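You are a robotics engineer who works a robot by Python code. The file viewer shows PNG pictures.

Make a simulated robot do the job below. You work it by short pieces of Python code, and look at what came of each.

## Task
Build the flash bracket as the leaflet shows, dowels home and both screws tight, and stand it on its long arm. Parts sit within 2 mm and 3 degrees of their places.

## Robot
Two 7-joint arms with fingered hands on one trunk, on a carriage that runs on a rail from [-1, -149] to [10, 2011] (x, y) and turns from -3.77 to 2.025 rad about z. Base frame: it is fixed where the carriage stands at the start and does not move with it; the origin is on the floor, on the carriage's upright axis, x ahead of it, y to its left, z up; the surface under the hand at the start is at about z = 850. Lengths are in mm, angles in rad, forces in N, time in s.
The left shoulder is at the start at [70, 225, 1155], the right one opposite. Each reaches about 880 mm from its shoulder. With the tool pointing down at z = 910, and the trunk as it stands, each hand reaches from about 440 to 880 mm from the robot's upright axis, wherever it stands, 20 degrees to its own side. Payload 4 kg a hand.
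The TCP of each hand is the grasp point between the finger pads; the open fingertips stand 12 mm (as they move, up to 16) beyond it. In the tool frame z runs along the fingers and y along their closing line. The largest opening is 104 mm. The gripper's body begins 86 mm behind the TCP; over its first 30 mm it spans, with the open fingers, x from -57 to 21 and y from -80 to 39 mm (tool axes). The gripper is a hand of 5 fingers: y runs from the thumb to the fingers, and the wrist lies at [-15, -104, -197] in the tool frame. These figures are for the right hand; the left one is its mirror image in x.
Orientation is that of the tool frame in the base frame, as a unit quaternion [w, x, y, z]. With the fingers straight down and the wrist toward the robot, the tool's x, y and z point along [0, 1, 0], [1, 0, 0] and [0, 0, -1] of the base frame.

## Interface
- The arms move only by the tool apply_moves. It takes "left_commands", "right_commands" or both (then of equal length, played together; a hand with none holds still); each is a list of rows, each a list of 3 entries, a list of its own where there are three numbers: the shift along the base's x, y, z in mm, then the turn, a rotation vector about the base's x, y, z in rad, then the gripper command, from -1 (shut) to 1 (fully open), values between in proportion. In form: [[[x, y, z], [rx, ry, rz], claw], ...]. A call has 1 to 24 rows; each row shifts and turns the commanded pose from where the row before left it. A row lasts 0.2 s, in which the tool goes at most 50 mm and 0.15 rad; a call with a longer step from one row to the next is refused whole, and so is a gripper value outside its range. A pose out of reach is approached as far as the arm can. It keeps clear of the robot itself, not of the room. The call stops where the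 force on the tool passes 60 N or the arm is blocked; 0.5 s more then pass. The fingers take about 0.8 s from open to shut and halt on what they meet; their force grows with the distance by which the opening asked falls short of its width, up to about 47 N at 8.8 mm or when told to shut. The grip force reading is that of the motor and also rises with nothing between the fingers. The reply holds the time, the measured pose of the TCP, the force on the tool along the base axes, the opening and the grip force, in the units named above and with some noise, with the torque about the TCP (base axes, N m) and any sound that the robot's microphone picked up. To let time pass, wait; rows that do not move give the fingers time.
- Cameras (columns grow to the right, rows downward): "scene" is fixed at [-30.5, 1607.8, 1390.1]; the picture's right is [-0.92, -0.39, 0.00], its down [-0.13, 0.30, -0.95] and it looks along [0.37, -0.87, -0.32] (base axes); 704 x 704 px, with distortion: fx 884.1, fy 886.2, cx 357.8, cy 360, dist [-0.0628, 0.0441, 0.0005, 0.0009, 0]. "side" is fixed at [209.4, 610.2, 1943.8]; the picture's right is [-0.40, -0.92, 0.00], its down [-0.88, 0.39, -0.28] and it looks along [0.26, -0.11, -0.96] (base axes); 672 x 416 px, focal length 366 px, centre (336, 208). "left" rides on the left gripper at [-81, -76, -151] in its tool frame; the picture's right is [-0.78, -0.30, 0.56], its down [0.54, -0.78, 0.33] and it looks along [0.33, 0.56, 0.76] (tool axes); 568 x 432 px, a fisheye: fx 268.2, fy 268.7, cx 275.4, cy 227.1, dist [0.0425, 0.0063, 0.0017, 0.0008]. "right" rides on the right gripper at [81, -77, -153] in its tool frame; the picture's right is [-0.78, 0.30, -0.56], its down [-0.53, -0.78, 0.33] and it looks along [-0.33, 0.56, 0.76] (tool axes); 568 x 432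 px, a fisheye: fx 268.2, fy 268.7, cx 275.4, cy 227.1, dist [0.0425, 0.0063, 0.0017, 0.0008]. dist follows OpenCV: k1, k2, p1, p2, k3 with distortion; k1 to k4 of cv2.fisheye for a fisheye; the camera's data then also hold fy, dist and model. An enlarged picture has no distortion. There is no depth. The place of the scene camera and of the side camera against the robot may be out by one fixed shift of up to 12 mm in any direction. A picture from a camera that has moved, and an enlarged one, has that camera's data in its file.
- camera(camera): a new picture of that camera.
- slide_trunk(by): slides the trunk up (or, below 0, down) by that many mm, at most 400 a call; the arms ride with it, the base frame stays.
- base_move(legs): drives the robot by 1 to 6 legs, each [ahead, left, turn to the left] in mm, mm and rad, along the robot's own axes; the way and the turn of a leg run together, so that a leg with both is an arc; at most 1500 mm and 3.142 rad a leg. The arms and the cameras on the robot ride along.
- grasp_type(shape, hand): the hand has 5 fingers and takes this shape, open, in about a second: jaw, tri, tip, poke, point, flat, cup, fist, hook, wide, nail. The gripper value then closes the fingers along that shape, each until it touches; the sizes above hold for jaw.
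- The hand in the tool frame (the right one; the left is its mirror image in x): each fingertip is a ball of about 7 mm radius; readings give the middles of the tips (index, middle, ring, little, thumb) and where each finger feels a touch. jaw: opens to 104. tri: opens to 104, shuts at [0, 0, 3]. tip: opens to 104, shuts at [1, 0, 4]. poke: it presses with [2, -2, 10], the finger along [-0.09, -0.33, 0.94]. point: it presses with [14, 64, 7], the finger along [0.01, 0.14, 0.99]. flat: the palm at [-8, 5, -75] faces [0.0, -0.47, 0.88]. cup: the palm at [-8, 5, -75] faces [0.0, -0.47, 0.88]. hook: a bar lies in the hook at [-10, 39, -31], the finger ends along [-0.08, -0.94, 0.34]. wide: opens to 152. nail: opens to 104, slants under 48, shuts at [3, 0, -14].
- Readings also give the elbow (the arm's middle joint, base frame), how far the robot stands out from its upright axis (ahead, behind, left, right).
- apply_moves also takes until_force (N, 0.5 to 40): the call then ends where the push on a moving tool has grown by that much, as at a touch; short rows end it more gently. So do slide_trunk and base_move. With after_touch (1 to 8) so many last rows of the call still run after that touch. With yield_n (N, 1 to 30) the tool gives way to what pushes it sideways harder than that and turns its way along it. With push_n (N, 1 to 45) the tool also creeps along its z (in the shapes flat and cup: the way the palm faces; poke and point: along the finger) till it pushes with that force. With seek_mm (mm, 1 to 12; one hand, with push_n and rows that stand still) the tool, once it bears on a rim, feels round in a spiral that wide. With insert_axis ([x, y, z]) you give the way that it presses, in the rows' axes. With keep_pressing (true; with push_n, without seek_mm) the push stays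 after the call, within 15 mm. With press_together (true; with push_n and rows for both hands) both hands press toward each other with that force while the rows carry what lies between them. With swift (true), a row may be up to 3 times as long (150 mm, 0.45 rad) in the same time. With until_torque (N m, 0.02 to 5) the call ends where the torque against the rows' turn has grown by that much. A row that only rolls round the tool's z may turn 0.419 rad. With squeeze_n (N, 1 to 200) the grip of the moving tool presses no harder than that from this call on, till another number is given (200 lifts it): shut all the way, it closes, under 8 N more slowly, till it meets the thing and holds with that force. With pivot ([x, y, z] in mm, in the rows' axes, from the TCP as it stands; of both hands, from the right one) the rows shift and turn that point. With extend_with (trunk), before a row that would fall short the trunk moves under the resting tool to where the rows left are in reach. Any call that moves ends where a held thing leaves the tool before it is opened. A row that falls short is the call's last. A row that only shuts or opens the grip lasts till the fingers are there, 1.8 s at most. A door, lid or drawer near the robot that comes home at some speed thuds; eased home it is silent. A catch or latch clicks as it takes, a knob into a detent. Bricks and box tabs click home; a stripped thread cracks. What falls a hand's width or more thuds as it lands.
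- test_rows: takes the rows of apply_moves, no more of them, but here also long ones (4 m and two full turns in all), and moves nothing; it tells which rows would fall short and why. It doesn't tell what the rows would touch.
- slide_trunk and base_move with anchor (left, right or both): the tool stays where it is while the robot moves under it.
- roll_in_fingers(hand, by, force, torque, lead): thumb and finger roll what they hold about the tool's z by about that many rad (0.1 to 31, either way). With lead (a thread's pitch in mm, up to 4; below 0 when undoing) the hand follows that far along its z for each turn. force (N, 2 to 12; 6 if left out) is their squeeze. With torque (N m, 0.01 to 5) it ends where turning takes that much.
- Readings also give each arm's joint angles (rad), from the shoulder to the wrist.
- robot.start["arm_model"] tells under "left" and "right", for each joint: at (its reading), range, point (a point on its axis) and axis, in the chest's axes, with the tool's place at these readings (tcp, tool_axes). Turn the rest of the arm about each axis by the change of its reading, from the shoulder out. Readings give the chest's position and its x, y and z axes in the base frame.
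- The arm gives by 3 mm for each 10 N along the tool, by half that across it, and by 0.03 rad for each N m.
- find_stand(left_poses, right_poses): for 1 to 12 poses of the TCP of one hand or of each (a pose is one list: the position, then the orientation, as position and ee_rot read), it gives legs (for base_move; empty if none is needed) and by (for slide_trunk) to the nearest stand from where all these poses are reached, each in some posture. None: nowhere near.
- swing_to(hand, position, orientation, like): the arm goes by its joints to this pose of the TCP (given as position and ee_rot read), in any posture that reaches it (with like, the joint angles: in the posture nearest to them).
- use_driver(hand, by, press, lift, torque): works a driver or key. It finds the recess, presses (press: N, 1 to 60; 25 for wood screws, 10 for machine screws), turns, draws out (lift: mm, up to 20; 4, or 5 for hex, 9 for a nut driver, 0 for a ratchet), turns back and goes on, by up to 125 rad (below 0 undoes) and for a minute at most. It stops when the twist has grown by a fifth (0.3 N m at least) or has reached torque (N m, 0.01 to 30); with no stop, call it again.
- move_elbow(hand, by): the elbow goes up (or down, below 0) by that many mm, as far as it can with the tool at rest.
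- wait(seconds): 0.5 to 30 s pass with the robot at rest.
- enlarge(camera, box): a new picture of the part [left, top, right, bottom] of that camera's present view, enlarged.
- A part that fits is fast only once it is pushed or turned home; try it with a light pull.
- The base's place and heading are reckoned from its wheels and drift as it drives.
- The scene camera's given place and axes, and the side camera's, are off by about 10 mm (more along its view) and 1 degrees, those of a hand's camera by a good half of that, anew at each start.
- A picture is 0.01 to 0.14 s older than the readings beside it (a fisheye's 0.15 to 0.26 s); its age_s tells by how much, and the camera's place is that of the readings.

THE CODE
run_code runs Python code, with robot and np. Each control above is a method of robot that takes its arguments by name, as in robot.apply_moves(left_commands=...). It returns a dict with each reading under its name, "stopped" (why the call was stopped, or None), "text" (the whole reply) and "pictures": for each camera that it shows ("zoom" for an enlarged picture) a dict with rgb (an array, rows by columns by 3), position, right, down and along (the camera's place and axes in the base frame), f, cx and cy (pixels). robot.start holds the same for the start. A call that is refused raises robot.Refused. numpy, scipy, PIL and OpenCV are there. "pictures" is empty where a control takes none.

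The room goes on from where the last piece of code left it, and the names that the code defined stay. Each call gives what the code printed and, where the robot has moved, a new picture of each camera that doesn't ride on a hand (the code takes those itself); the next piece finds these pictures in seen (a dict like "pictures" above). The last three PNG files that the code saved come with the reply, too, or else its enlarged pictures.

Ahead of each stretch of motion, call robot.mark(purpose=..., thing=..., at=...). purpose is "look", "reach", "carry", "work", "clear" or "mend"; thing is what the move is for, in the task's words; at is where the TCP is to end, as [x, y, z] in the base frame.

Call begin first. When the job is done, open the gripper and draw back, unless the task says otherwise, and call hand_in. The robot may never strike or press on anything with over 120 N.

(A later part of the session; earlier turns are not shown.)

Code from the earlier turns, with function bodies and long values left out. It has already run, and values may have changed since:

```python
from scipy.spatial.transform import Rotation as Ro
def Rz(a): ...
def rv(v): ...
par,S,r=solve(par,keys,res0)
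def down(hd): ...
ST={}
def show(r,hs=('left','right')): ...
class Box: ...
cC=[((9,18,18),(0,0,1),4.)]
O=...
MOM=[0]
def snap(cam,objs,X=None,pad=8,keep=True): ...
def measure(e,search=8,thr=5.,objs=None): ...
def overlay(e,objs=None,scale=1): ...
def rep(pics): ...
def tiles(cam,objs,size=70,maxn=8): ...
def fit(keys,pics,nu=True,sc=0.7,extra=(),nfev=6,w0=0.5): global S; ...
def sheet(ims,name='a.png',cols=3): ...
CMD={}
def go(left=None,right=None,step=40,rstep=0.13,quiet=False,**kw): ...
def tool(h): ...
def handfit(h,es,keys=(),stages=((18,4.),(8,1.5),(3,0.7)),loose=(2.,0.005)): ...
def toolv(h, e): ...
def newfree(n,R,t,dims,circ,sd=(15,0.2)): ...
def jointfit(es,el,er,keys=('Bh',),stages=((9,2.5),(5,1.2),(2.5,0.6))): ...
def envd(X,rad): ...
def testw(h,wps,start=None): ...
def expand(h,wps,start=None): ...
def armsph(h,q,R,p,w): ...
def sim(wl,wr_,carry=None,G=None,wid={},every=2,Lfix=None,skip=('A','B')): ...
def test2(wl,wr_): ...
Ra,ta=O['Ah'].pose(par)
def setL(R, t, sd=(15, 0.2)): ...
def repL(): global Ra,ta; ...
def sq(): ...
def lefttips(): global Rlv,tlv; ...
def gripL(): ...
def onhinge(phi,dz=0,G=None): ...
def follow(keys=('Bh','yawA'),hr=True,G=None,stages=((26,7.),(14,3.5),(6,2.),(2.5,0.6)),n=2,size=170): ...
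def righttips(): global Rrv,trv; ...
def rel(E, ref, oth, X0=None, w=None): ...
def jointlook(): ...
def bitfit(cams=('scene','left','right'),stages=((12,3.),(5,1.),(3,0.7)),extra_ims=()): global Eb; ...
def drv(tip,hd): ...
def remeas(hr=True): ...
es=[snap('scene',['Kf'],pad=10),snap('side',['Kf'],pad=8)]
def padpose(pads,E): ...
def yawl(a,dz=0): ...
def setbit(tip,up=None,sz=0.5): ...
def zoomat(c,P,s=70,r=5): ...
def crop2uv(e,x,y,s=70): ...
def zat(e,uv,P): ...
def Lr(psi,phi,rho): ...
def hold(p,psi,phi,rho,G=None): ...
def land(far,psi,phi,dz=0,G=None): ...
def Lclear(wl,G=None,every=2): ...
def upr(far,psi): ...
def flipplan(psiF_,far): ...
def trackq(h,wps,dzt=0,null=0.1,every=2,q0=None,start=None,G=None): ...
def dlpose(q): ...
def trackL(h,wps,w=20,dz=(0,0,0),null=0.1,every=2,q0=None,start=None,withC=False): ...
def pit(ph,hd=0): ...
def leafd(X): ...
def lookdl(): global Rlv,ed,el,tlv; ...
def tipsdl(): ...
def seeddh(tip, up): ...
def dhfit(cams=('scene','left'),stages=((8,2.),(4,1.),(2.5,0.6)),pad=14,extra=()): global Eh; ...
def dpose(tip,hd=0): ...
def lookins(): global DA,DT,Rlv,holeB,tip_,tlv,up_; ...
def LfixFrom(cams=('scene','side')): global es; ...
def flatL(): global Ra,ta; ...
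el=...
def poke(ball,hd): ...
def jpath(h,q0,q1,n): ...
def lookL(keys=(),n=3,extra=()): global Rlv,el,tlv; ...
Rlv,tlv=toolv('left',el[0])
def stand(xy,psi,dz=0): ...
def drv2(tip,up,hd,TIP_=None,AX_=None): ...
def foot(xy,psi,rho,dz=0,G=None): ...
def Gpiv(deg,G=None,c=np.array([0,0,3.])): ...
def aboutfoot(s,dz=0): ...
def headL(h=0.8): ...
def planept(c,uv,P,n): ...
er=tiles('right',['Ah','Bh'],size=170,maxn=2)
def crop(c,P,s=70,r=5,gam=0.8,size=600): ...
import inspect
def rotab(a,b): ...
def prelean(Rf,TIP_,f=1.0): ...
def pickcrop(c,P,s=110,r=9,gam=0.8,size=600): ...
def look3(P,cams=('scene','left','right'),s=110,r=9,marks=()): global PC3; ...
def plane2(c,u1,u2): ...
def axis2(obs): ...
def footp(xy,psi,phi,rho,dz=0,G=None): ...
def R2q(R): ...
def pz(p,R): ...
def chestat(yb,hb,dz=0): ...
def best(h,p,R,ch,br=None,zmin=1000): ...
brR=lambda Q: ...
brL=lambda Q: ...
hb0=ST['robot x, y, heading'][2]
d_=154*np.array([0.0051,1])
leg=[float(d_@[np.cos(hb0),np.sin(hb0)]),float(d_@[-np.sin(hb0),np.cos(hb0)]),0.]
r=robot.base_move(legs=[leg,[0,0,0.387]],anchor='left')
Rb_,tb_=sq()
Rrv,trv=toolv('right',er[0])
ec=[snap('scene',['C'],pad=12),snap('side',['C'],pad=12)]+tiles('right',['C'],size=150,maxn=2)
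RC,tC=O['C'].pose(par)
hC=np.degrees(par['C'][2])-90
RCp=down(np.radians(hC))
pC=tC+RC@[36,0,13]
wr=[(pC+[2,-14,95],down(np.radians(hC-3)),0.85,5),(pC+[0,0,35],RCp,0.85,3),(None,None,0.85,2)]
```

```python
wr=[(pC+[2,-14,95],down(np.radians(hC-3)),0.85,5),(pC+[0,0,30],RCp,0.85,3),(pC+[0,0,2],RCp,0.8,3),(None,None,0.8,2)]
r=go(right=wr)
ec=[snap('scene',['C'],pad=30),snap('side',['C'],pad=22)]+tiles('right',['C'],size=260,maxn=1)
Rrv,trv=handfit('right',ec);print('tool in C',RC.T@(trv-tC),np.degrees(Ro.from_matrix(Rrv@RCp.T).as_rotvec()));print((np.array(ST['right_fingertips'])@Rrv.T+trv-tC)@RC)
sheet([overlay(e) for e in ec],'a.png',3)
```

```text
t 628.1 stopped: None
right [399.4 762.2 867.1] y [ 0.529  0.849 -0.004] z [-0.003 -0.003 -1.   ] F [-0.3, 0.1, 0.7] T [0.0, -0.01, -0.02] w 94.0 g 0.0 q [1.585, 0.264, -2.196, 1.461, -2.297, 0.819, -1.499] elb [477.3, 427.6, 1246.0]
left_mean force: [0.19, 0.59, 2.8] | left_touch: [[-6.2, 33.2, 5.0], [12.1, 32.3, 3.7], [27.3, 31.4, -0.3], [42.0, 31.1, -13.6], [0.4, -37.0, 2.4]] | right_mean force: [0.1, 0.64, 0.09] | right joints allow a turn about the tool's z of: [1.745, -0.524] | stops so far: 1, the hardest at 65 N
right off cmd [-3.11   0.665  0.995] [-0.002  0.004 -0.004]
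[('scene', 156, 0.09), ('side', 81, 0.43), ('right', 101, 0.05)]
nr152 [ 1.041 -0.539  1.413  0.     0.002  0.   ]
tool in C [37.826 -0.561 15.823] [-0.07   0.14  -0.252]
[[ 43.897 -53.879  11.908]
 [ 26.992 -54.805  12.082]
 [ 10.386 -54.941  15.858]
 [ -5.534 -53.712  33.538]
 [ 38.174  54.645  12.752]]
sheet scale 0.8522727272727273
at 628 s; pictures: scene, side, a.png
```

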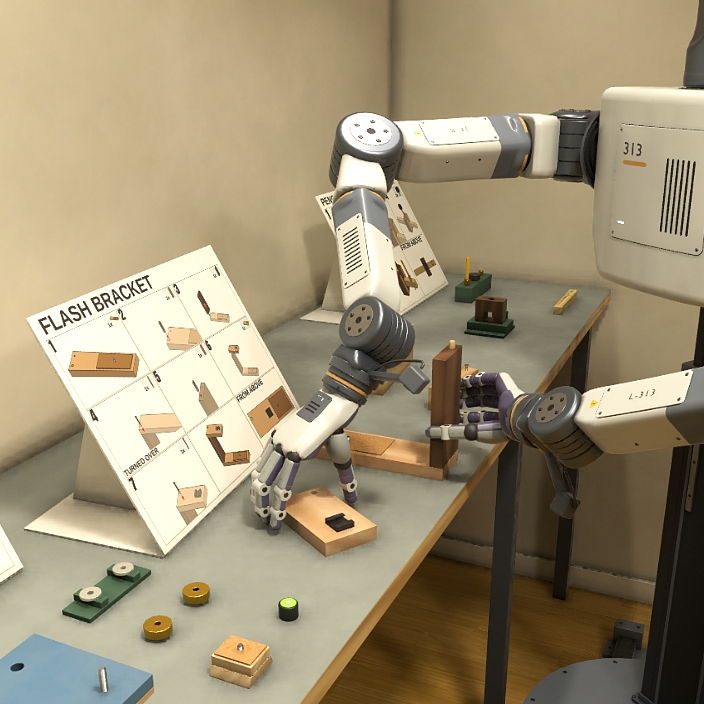

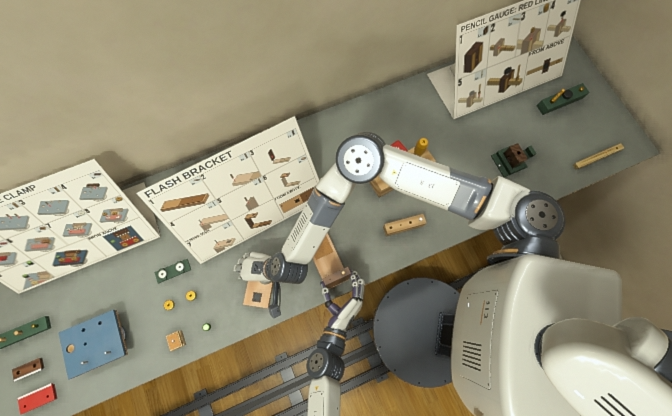

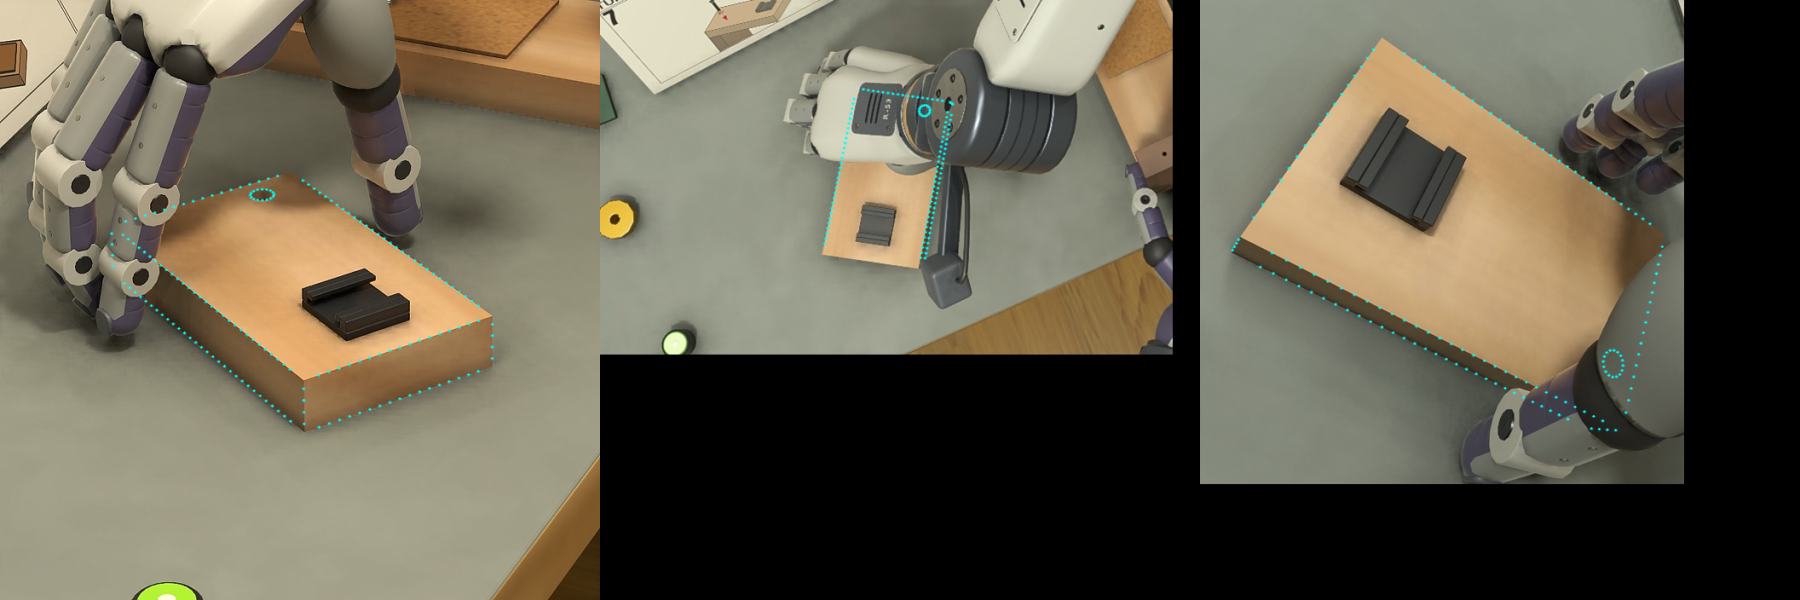

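```python
CMD['right']=(Rrv,trv)
r=go(right=[(trv+[0,0,-3.2]+RC@[-0.8,0.5,0],None,0.5,2),(None,None,0.2,2),(None,None,-1,2),(None,None,-1,2)],squeeze_n=200)
def grabC(hl=False,hr=True,objs=('Ch',),n=2,size=220):
    global ecs,ecl,ecr
    objs=list(objs);ecs=[snap('scene',objs,pad=14),snap('side',objs,pad=12)];ecr=tiles('right',objs,size=size,maxn=n) if hr else [];ecl=tiles('left',objs,size=130,maxn=n) if hl else []
newfree('Ch',RC,tC,(120,70,18),cC,(5,0.08));grabC();jointfit(ecs,ecl,ecr,keys=('Ch',),stages=((16,4.),(7,2.),(2.5,0.6)))
Rc_,tc_=O['Ch'].pose(par);Rrv,trv=toolv('right',ecr[0]);print(tc_,np.degrees(par['Ch'][3:]),'tool in C',Rc_.T@(trv-tc_));print([None if c_ is None else np.round(Rc_.T@(Rrv@np.array(c_)+trv-tc_),1) for c_ in ST['right_touch']])
sheet([overlay(e) for e in ecs+ecr],'a.png',3)
```

```text
t 630.8 stopped: None
right [400.4 761.5 863.2] y [ 0.529  0.849 -0.004] z [-0.003 -0.003 -1.   ] F [0.5, -0.6, -0.2] T [0.04, -0.02, 0.01] w 74.3 g 46.5 q [1.578, 0.264, -2.197, 1.456, -2.304, 0.815, -1.497] elb [477.5, 431.5, 1245.2]
left_mean force: [0.04, 0.68, 2.97] | left_touch: [[-6.3, 32.5, 4.8], [12.1, 32.8, 3.9], [26.9, 31.0, -0.4], [41.9, 30.6, -13.7], [0.6, -37.1, 2.4]] | right_mean force: [-0.06, -0.39, 0.21] | right_touch: [[6.2, 36.5, 3.8], [-10.7, 35.5, 3.9], [-26.0, 35.0, -0.7], -, [0.8, -33.8, 3.5]] | right joints allow a turn about the tool's z of: [1.745, -0.524] | stops so far: 1, the hardest at 65 N
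right off cmd [ 0.131 -0.537 -0.158] [-0.001 -0.001  0.001]
[('scene', 149, 0.13), ('side', 99, 0.18), ('right', 96, 0.06)]
[430.97  743.054 850.887] [-0.429  0.249 -1.182] tool in C [35.399  1.314 12.245]
[array([ 42.3, -35.1,   8.7]), array([ 25.3, -34.4,   8.6]), array([ 10. , -34.1,  13.2]), None, array([35.6, 35.1,  8.5])]
sheet scale 0.8522727272727273
at 631 s; pictures: scene, side, a.png
```

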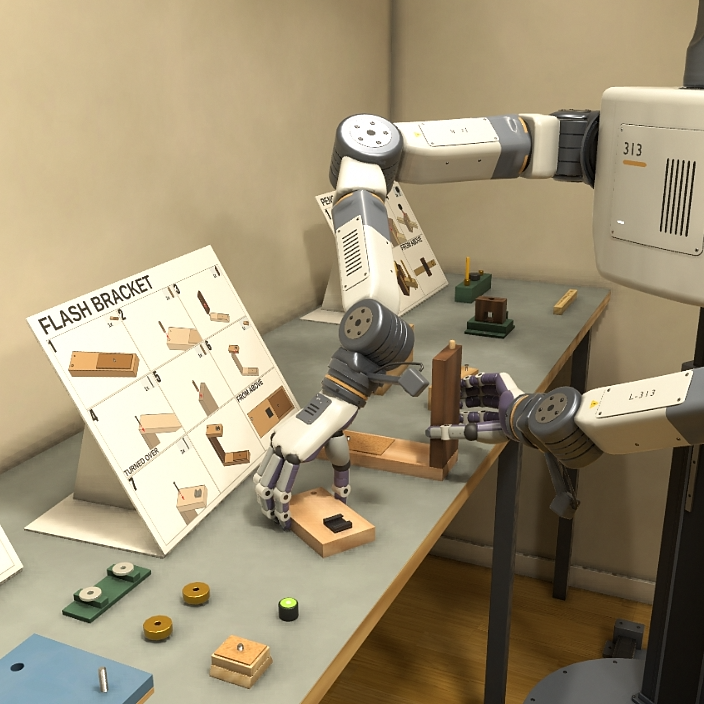

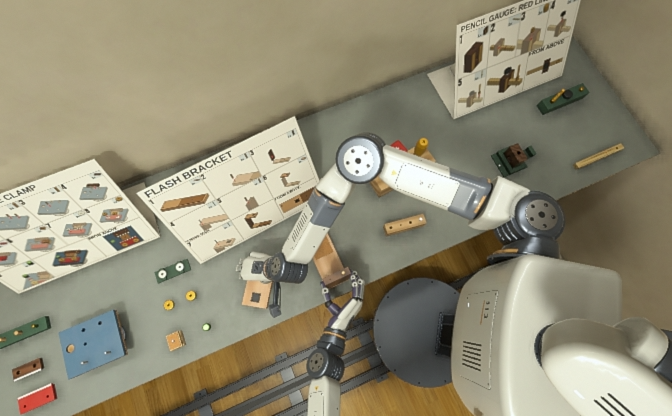

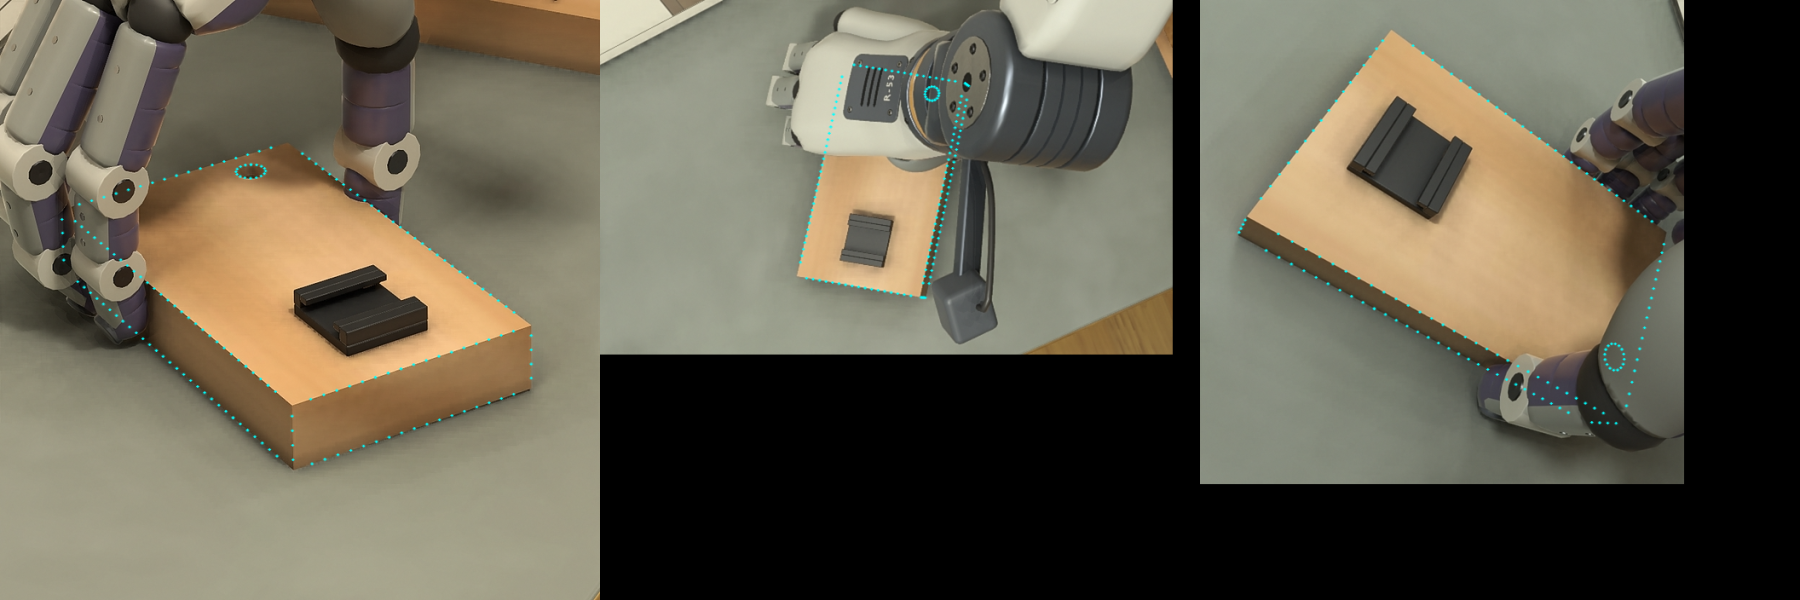

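```python
GC=(Rc_.T@Rrv,Rc_.T@(trv-tc_));CMD['right']=(Rrv,trv)
def Cpose(Rw,tw,G=None): G=G or GC;return tw+Rw@G[1],Rw@G[0]
def Cat(p,hd): return np.array(p,float),Rz(np.radians(hd))@GC[0]
def onB(h,d=(0,0),yaw=0):
    Rw=Rb_@Rz(np.radians(yaw));return Cpose(Rw,tb_+Rb_@[9+d[0],-18+d[1],168+h]-Rw@[9,-18,0])
psiB=np.degrees(np.arctan2(Rb_[1,0],Rb_[0,0]));print(psiB)
pP,RP=onB(19)
wr=[(trv+[0,0,40],None,-1,2),(*Cat([398,735,975],112),-1,5),(*Cat([378,680,1045],72),-1,5),(*Cat([348,610,1068],31),-1,5),(pP+[2,5,10],Rz(np.radians(7))@RP,-1,3),(pP,RP,-1,2),(None,None,-1,2)]
test2(None,wr);Q=sim(None,wr,wid={'left':70},every=3)
CP=np.array([[u,v,w_] for u in np.linspace(0,120,9) for v in np.linspace(-35,35,5) for w_ in(0,18)])
for i,(p,Rr,g) in enumerate(expand('right',wr)):
    Rw=Rr@GC[0].T;tw=p-Rw@GC[1];d=envd(CP@Rw.T+tw,0.)
    if i%3==2: print(i+1,{k_:v for k_,v in d.items() if v<70 and k_!='C'})
```

```text
0.6998696835247908
24 rows: every row is in reach
3 hands 115 Lmin z -0.0
    r [400. 756. 918.] [ 1.68  0.29 -2.16  1.56 -2.21  0.96 -1.44] e0 elb [ 481.  426. 1280.] L (133, 63) {'C': 28}
6 hands 139 Lmin z -0.0
    r [399. 740. 961.] [ 1.75  0.25 -2.1   1.6  -2.08  1.26 -1.18] e0 elb [ 470.  434. 1302.] L (135, 97) {}
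9 hands 132 Lmin z -0.0
    r [ 390.  713. 1003.] [ 1.8   0.21 -2.03  1.6  -1.88  1.55 -0.9 ] e0 elb [ 457.  442. 1321.] L (146, 108) {}
12 hands 134 Lmin z -0.0
    r [ 378.  680. 1045.] [ 1.84  0.18 -1.95  1.57 -1.65  1.8  -0.58] e0 elb [ 449.  446. 1336.] L (172, 74) {}
15 hands 125 Lmin z -0.0
    r [ 360.  638. 1059.] [ 1.83  0.19 -1.89  1.57 -1.41  1.95 -0.17] e0 elb [ 452.  444. 1333.] L (176, 48) {}
18 hands 101 Lmin z -0.0
    r [ 342.  598. 1065.] [ 1.81  0.25 -1.86  1.6  -1.17  1.98  0.27] e0 elb [ 465.  432. 1329.] L (181, 40) {}
21 hands 78 Lmin z -0.0
    r [ 328.  571. 1055.] [ 1.79  0.31 -1.86  1.65 -1.02  1.89  0.59] e0 elb [ 481.  417. 1320.] L (171, 25) {}
24 hands 73 Lmin z -0.0
    r [ 327.  569. 1050.] [ 1.78  0.32 -1.86  1.65 -1.    1.87  0.64] e0 elb [ 484.  415. 1317.] L (166, 20) {}
3 {'table': 54}
6 {}
9 {}
12 {'B': 62}
15 {'B': 38}
18 {'B': 34}
21 {'B': 24}
24 {'B': 19}
at 631 s; pictures: scene, side
```

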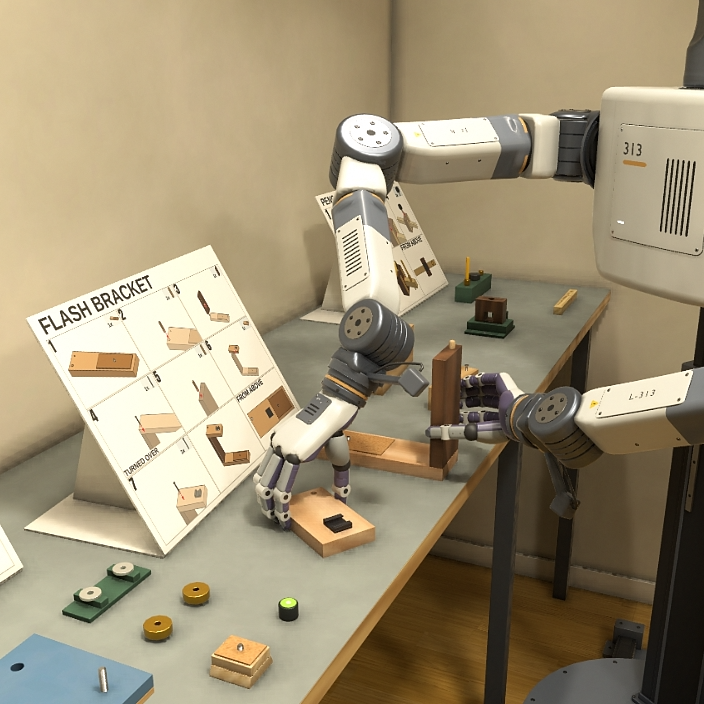

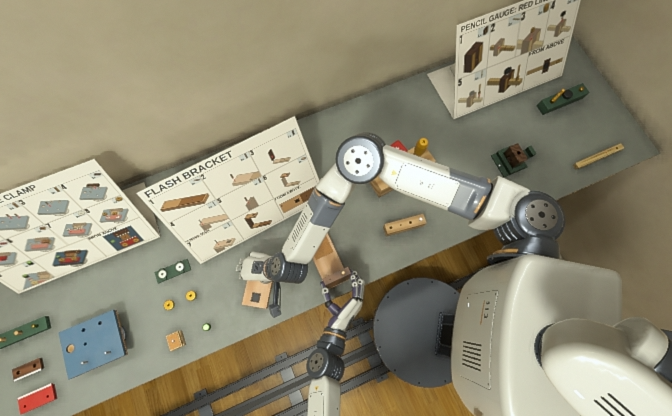

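```python
tx=lambda w_,a:(w_[0],rv(np.array([a,0,0]))@w_[1])
wr=[(trv+[0,0,42],Rz(np.radians(-3))@Rrv,-1,2),(*tx(Cat([398,735,975],108),0.06),-1,5),(*tx(Cat([378,680,1050],68),0.15),-1,5),(*tx(Cat([348,610,1072],28),0.13),-1,5),(*tx((pP+[2,5,11],Rz(np.radians(6))@RP),0.03),-1,3),(pP,RP,-1,2),(None,None,-1,2)]
_=expand('right',wr);test2(None,wr)
robot.mark(purpose='carry',thing='short arm',at=[float(x) for x in onB(0)[0]])
r=go(right=wr)
def lookC(stages=((14,3.5),(6,2.),(2.5,0.6)),hl=True,sd=(5,0.06),pred=True,extra=()):
    global es,el,er,Rc_,tc_,Rb_,tb_,Rrv,trv,rel
    if pred:
        R_,t_=tool('right');Rw=R_@GC[0].T;newfree('Ch',Rw,t_-Rw@GC[1],(120,70,18),cC,sd)
    else: newfree('Ch',Rc_,tc_,(120,70,18),cC,sd)
    setL(Ra,ta,(3,0.02));ob=['Ah','Bh','Ch']
    es=[snap('scene',ob,pad=14),snap('side',ob,pad=12),snap('scene',['Bh','Ch'],X=np.array([tb_+Rb_@[u,v,w_] for u in(0,120) for v in(-35,35) for w_ in(140,215)]),pad=5)]
    el=(tiles('left',['Ah','Bh'],size=170,maxn=2)+tiles('left',['Ch'],size=150,maxn=1)) if hl else [];er=tiles('right',['Ch'],size=240,maxn=1)+tiles('right',['Ah','Bh'],size=200,maxn=1)
    for e in el+er: e['objs']=ob
    jointfit(es,el,er,keys=('Bh','Ch'),stages=stages);repL();Rb_,tb_=sq();Rc_,tc_=O['Ch'].pose(par);Rrv,trv=toolv('right',er[0])
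    rel=(Rb_.T@(tc_+Rc_@[9,-18,0]-tb_)-[9,-18,168],np.degrees(Ro.from_matrix(Rb_.T@Rc_).as_rotvec()))
    print('C hole rel. dowel',rel[0],'rot',rel[1],'screw hole',Rb_.T@(tc_+Rc_@[9,18,0]-tb_)-[9,18,168],'sd',S['Ch'][:3]);print('tool in C',Rc_.T@(trv-tc_))
    sheet([overlay(e) for e in es+el+er],'a.png',3)
lookC()
```

```text
24 rows: every row is in reach
t 635.7 stopped: None
right [ 326.6  566.  1048.2] y [ 0.038 -0.999  0.006] z [ 0.002 -0.006 -1.   ] F [-0.3, 0.0, -1.7] T [0.02, 0.02, 0.0] w 75.4 g 47.0 q [1.901, 0.274, -2.028, 1.655, -0.911, 1.751, 0.56] elb [468.8, 414.9, 1357.0]
left_mean force: [0.06, 0.27, 3.31] | left_touch: [[-6.4, 33.3, 4.2], [12.0, 31.8, 4.3], [27.6, 31.2, 0.3], [41.7, 31.5, -14.7], [-0.9, -36.7, 1.6]] | right_mean force: [-0.24, -0.08, -0.96] | right_touch: [[5.5, 34.4, 3.8], [-11.5, 34.8, 4.2], [-27.5, 36.5, 0.0], -, [0.3, -34.5, 3.7]] | right joints allow a turn about the tool's z of: [2.443, -3.491] | stops so far: 1, the hardest at 65 N
right off cmd [-0.13  -1.98  -0.966] [ 0.001 -0.002  0.004]
[('scene', 535, 0.12), ('side', 59, 0.78), ('scene', 235, 0.18), ('left', 136, 0.39), ('left', 129, 0.19), ('left', 102, 0.19), ('right', 256, 0.18), ('right', 301, 0.14)]
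yaw [0.731] gap [-0.021] ta [291.696 566.122 850.095] phi -179.91914413433702 psi 181.5403267870014 v_z -0.0003577422828524857
 far [array([512.5, 537.1, 868.4]), array([510.6, 607. , 868.4])] Bend [array([ 310.4,  531.7, 1018.1]), array([ 308.5,  601.6, 1018.1]), array([ 292.4,  531.2, 1018.1]), array([ 290.5,  601.2, 1018.1])]
C hole rel. dowel [ 0.733 -1.856 18.127] rot [0.019 1.229 1.484] screw hole [-0.199 -1.869 18.149] sd [0.077 0.188 0.072]
tool in C [36.013  1.079 12.35 ]
sheet scale 0.8522727272727273
at 636 s; pictures: scene, side, a.png
```

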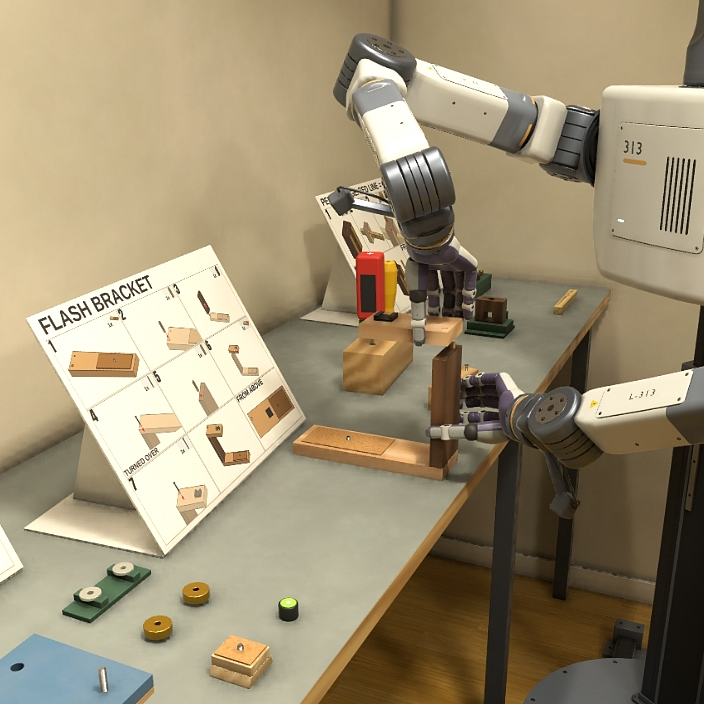

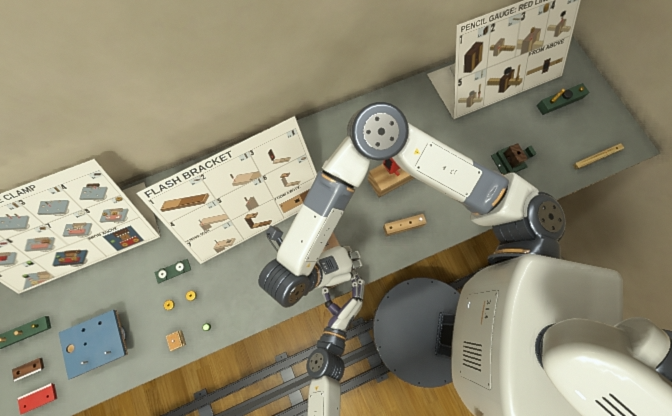

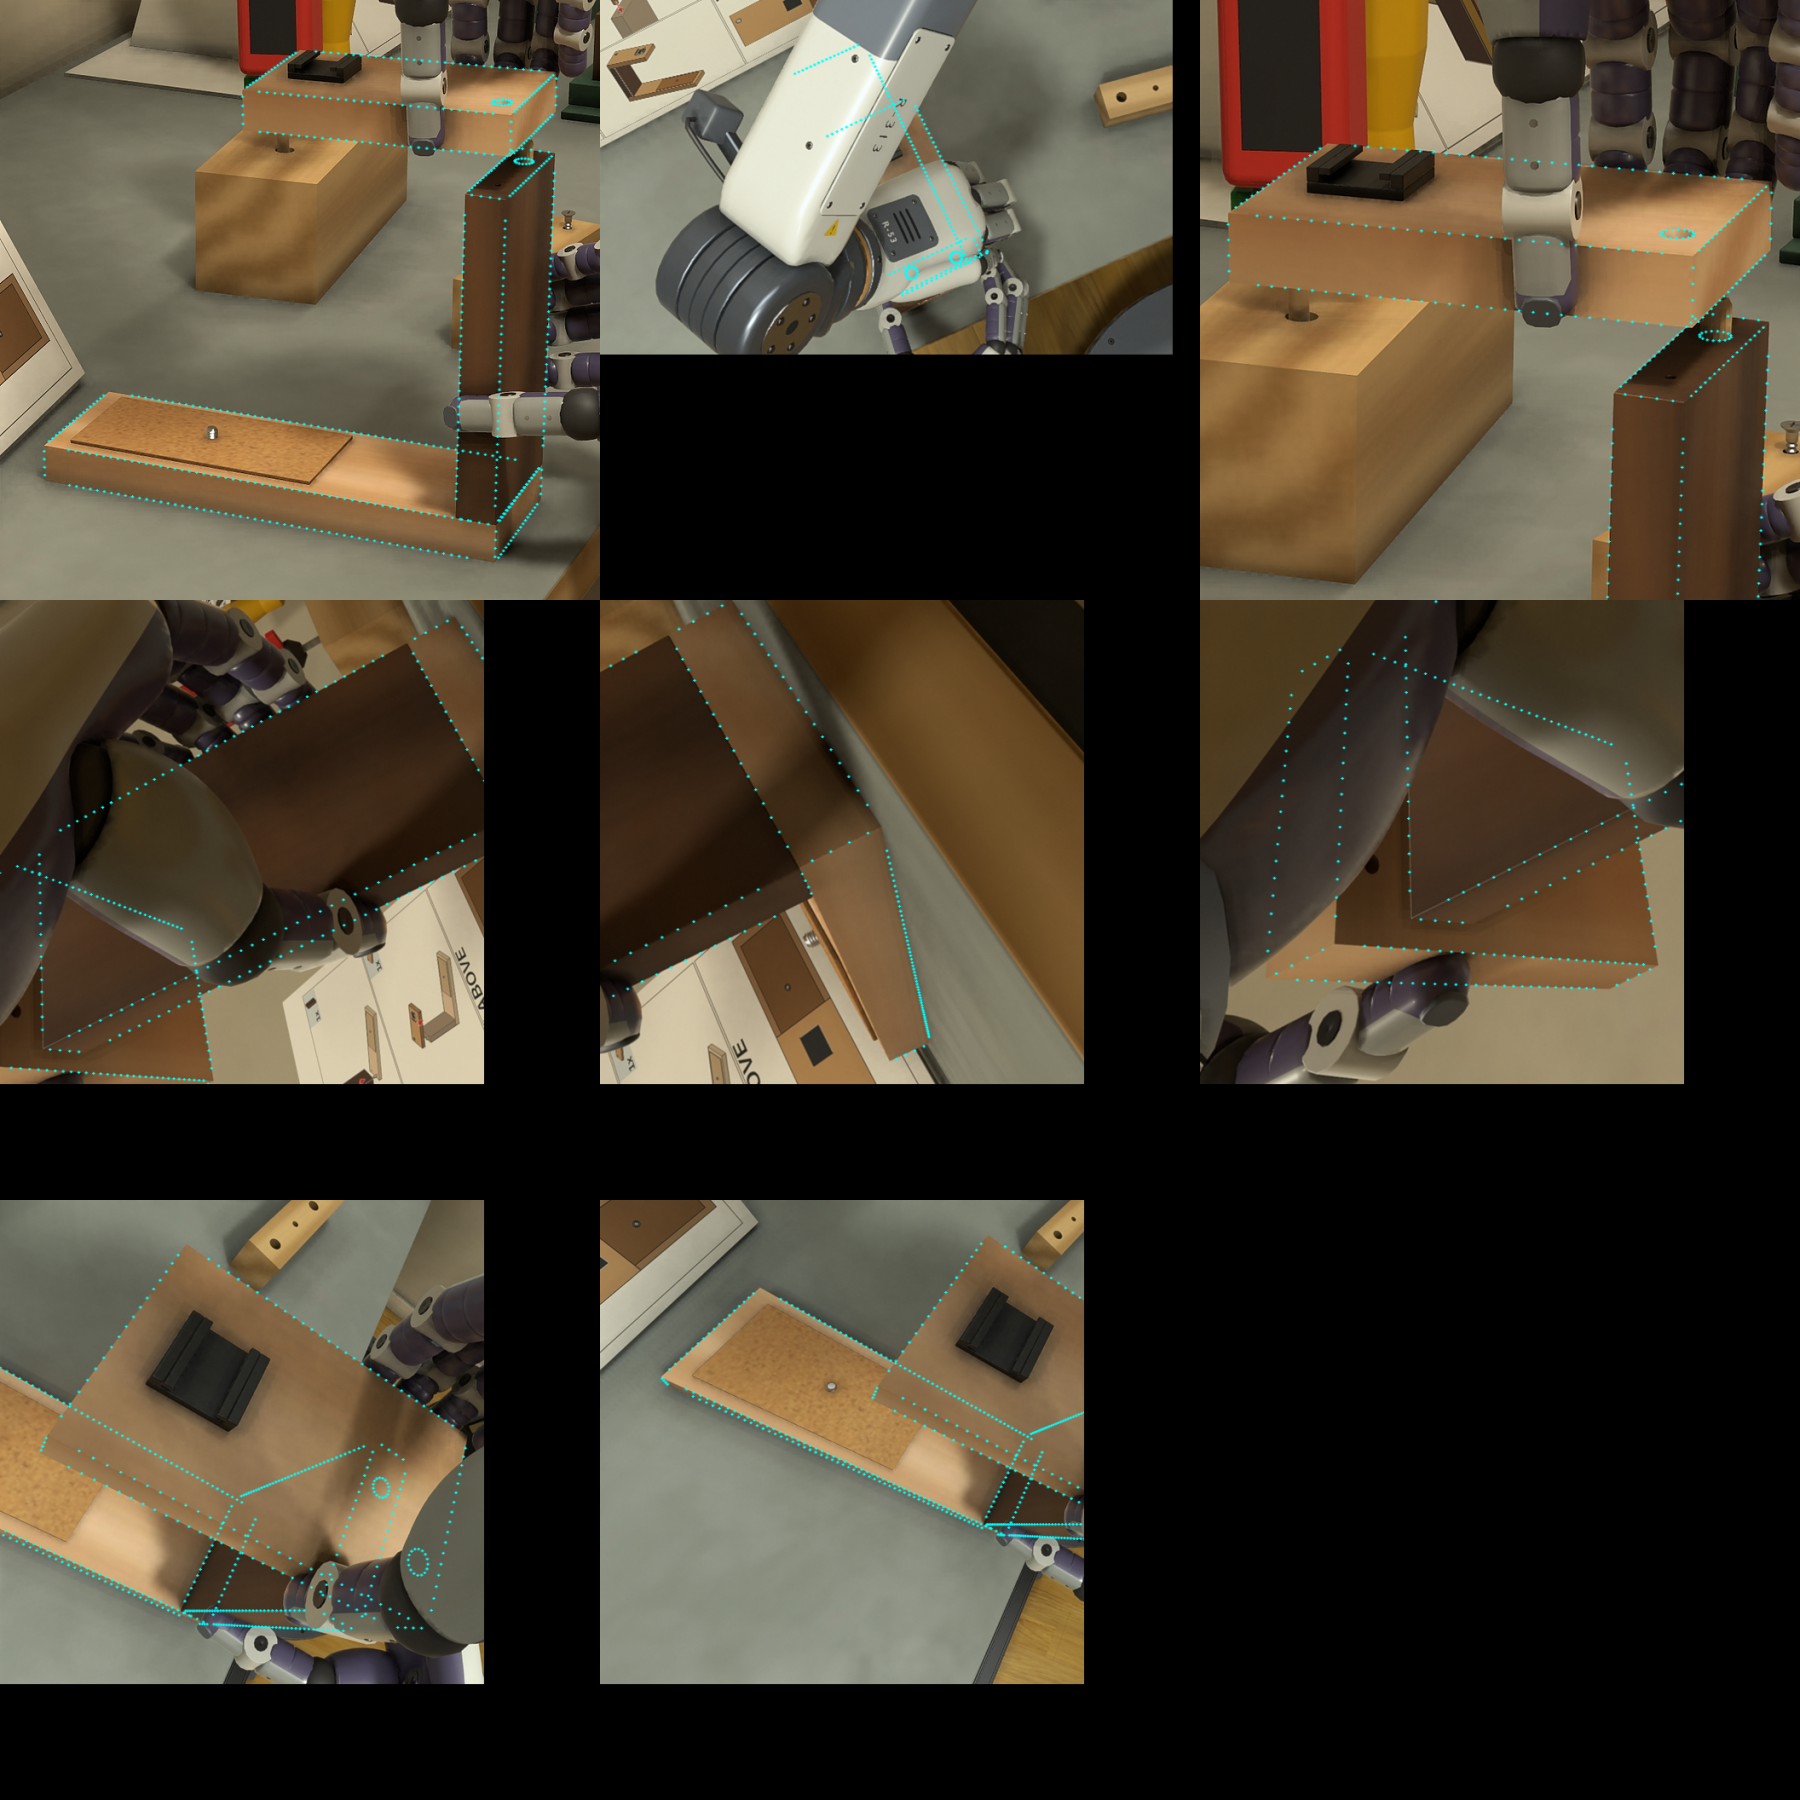

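```python
GC=(Rc_.T@Rrv,Rc_.T@(trv-tc_));CMD['right']=(Rrv,trv)
r=go(right=[(*onB(12.6),-1,3),(None,None,-1,3)])
lookC(stages=((8,2.5),(4,1.2),(2.5,0.6)))
```

```text
t 637.2 stopped: None
right [ 327.4  568.7 1042.7] y [ 0.01  -1.     0.004] z [ 0.02  -0.004 -1.   ] F [0.6, 0.1, -0.9] T [-0.02, 0.02, -0.01] w 75.4 g 46.6 q [1.895, 0.264, -2.035, 1.642, -0.913, 1.742, 0.588] elb [468.1, 420.0, 1350.8]
left_mean force: [0.13, 0.06, 2.77] | left_touch: [[-5.4, 32.7, 3.2], [12.3, 32.0, 3.7], [27.6, 30.6, -0.2], [43.1, 31.6, -13.9], [-0.2, -38.3, 2.0]] | right_mean force: [-0.15, 0.02, -1.12] | right_touch: [[5.7, 34.9, 3.8], [-11.1, 35.2, 3.9], [-28.5, 36.2, 0.2], -, [0.6, -34.8, 4.0]] | right joints allow a turn about the tool's z of: [2.443, -3.491] | stops so far: 1, the hardest at 65 N
right off cmd [0.023 1.441 0.11 ] [ 0.002  0.002 -0.002]
[('scene', 525, 0.12), ('side', 46, 0.7), ('scene', 228, 0.24), ('left', 141, 0.31), ('left', 129, 0.15), ('left', 106, 0.17), ('right', 246, 0.13), ('right', 290, 0.13)]
yaw [0.731] gap [-0.021] ta [291.583 566.36  850.303] phi -179.949279600299 psi 181.51571800426098 v_z -0.0010674133954959252
 far [array([512.4, 537.2, 868.5]), array([510.6, 607.2, 868.5])] Bend [array([ 310.3,  532. , 1018.4]), array([ 308.5,  602. , 1018.3]), array([ 292.4,  531.5, 1018.3]), array([ 290.5,  601.5, 1018.3])]
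C hole rel. dowel [ 0.35   1.014 13.249] rot [0.186 0.065 0.109] screw hole [ 0.282  1.014 13.366] sd [0.076 0.186 0.071]
tool in C [36.023  1.051 12.239]
sheet scale 0.8522727272727273
at 637 s; pictures: scene, side, a.png
```

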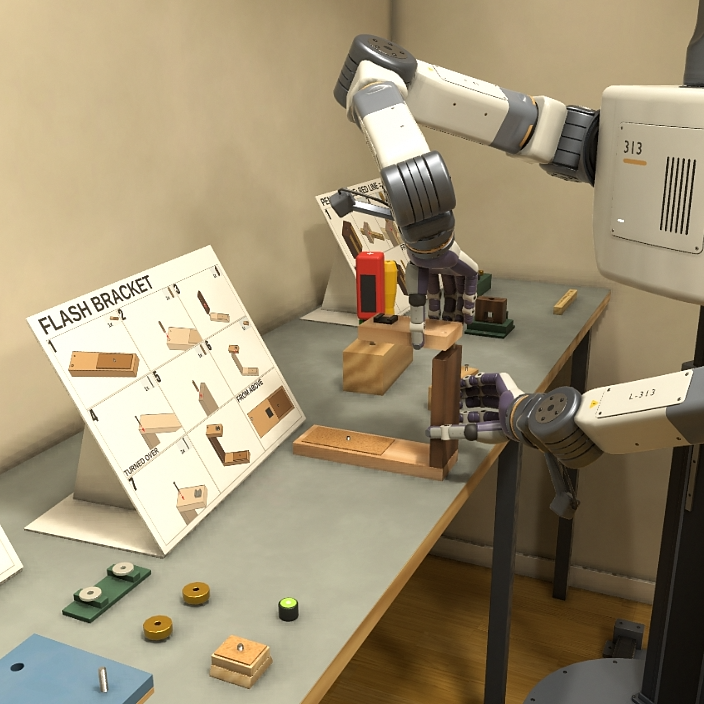

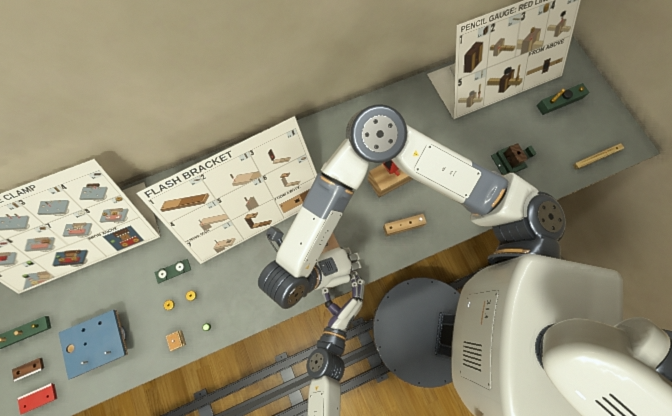

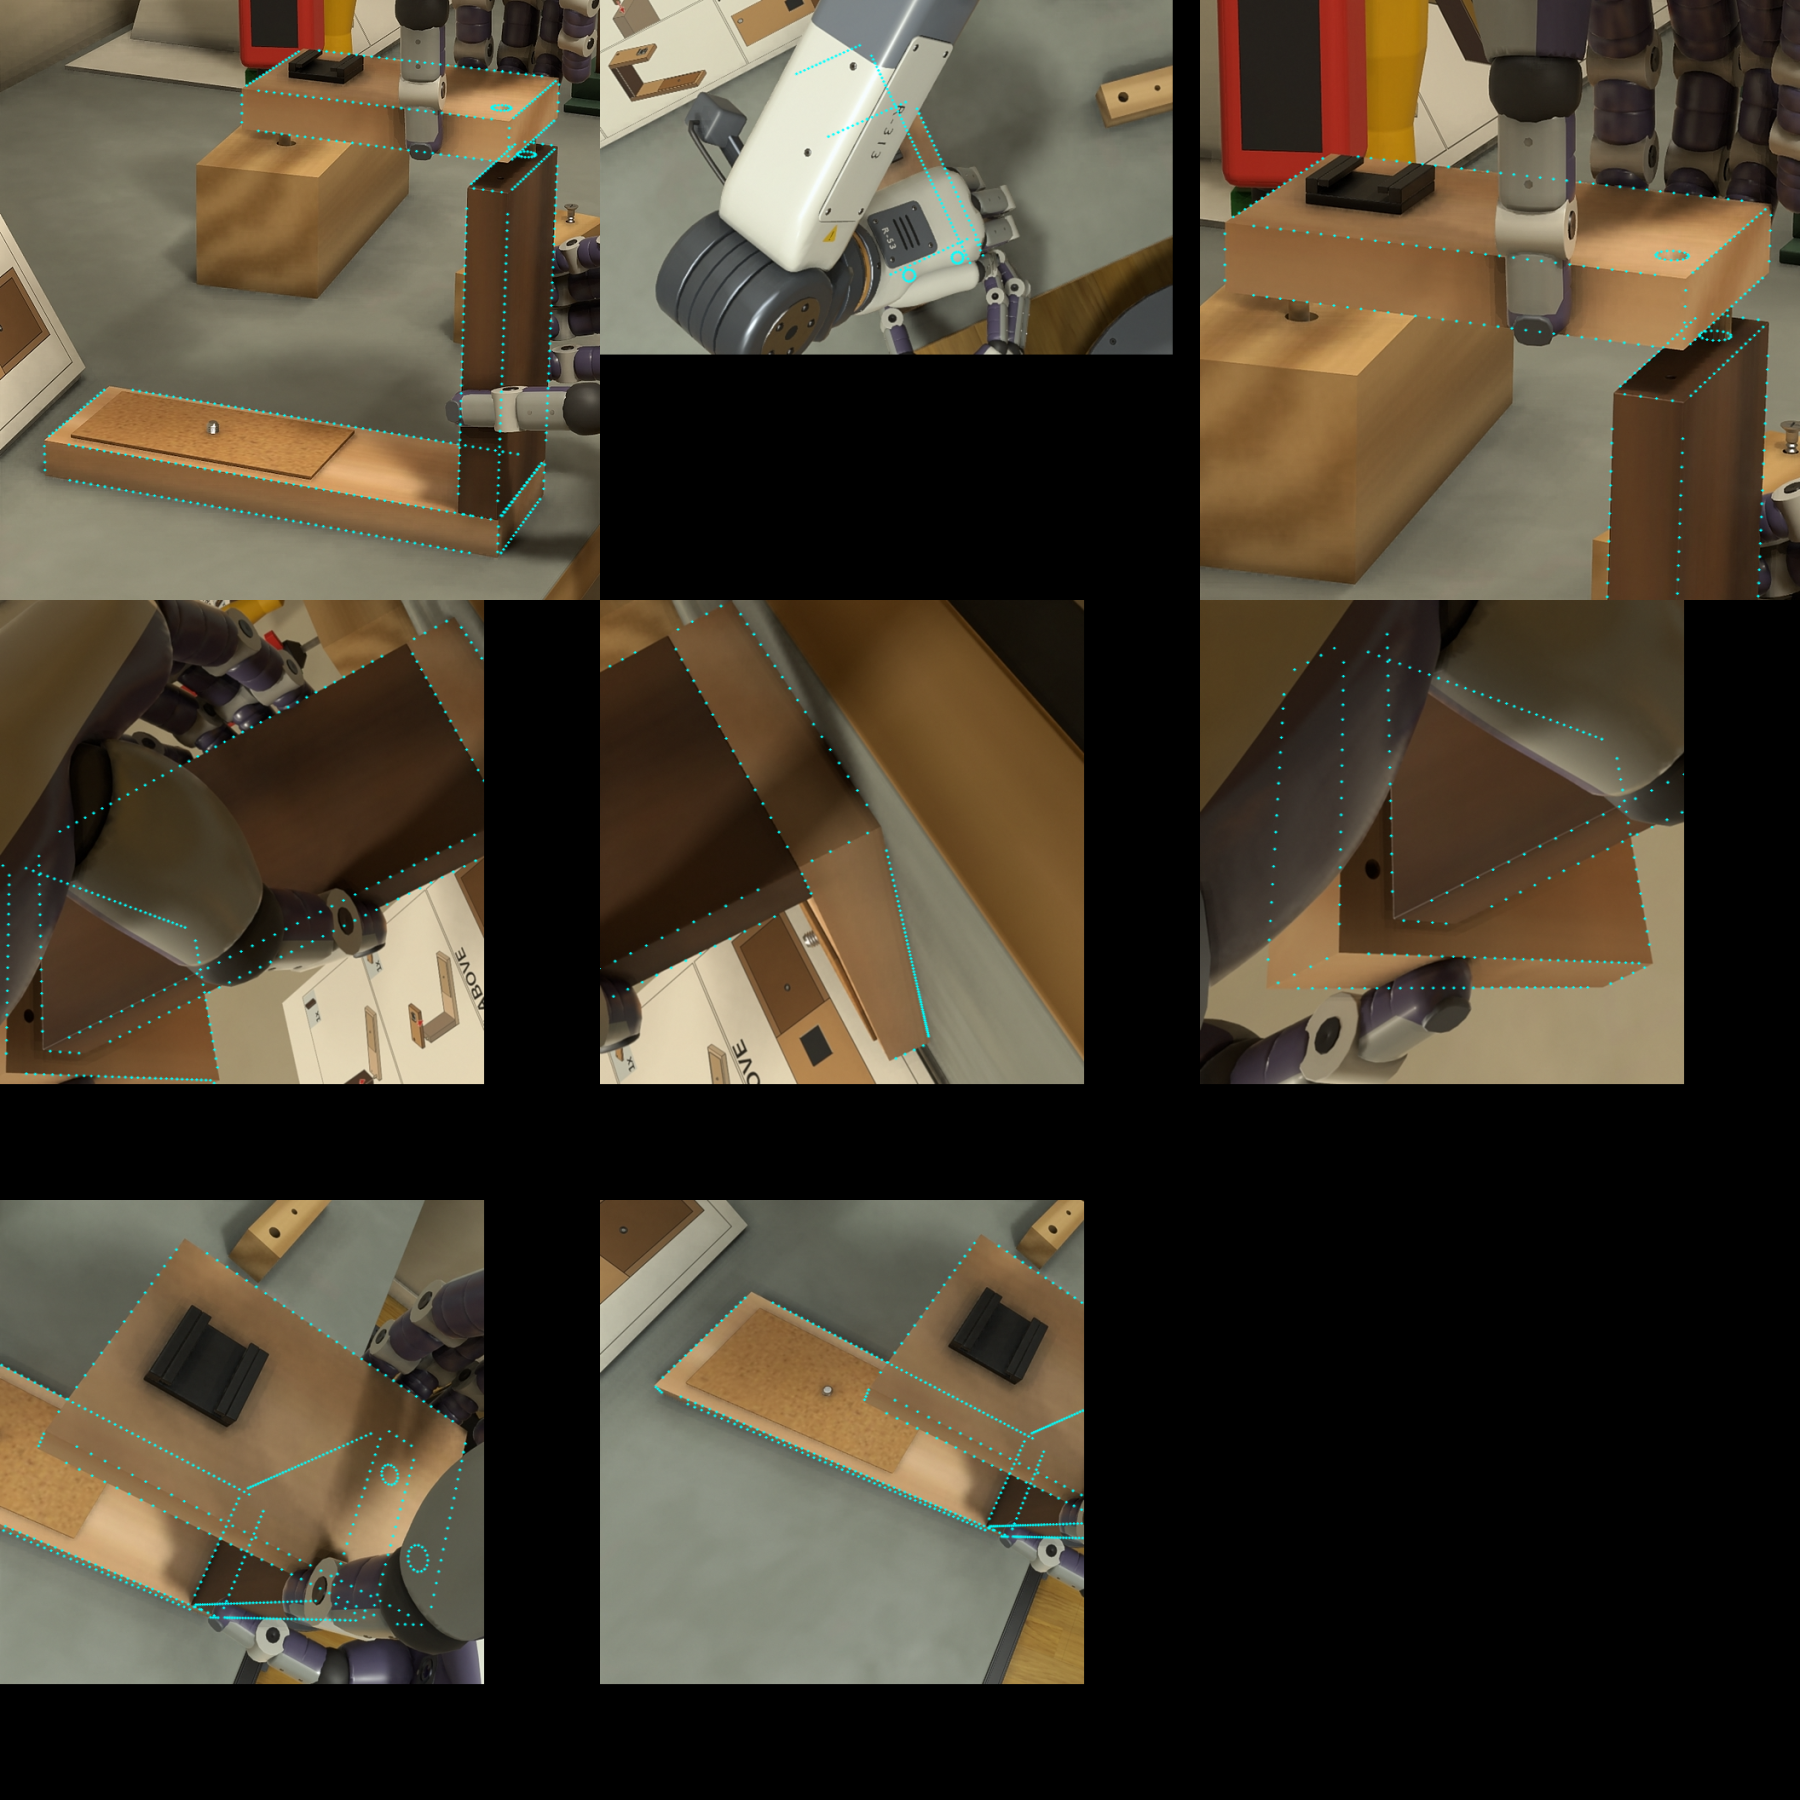

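```python
GC=(Rc_.T@Rrv,Rc_.T@(trv-tc_));CMD['right']=(Rrv,trv)
r=go(right=[(trv+[-0.3,-0.9,-1.8],None,-1,2),(trv+[-0.3,-0.9,-12],None,-1,8),(None,None,-1,2)],until_force=7)
lookC(stages=((8,2.5),(4,1.2),(2.5,0.6)))
```

```text
t 639.9 stopped: stopped in row 11 (right hand): the force on the tool changed by as much as was asked; the commanded pose now lies on the row's line, as far along as the tool got
right [ 325.9  569.1 1034.7] y [ 0.014 -1.     0.004] z [ 0.022 -0.004 -1.   ] F [0.3, -0.5, -1.3] T [-0.05, 0.01, 0.04] w 75.3 g 47.1 q [1.881, 0.262, -2.04, 1.649, -0.925, 1.728, 0.593] elb [467.0, 422.7, 1352.7]
left_touch: [[-6.3, 33.7, 4.1], [12.0, 31.6, 4.1], [27.1, 31.8, -0.5], [42.2, 30.9, -13.5], [0.2, -37.8, 2.3]] | right_touch: [[5.7, 35.0, 3.9], [-10.2, 35.5, 3.4], [-26.4, 34.8, -0.6], -, [0.9, -35.2, 3.8]] | right joints allow a turn about the tool's z of: [2.443, -3.491] | stops so far: 1, the hardest at 65 N | stopped in row 11 (right hand): the force on the tool changed by as much as was asked; the commanded pose now lies on the row's line, as far along as the tool got
right off cmd [-2.224 -1.173  4.196] [-0.    -0.    -0.003]
[('scene', 507, 0.13), ('side', 44, 0.45), ('scene', 211, 0.12), ('left', 68, 0.22), ('left', 94, 0.45), ('left', 41, 0.38), ('right', 245, 0.23), ('right', 290, 0.14)]
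yaw [0.731] gap [-0.021] ta [291.184 566.959 850.607] phi -179.95522097146093 psi 181.45599934895304 v_z -0.00033911251442696227
 far [array([512. , 537.6, 868.8]), array([510.2, 607.5, 868.8])] Bend [array([ 309.9,  532.5, 1018.6]), array([ 308.2,  602.5, 1018.6]), array([ 291.9,  532. , 1018.6]), array([ 290.2,  602. , 1018.6])]
C hole rel. dowel [-0.02  -0.248  4.517] rot [-0.015 -0.003 -0.588] screw hole [ 0.35  -0.25   4.508] sd [0.075 0.191 0.072]
tool in C [35.301  1.056 12.402]
sheet scale 0.8522727272727273
at 640 s; pictures: scene, side, a.png
```

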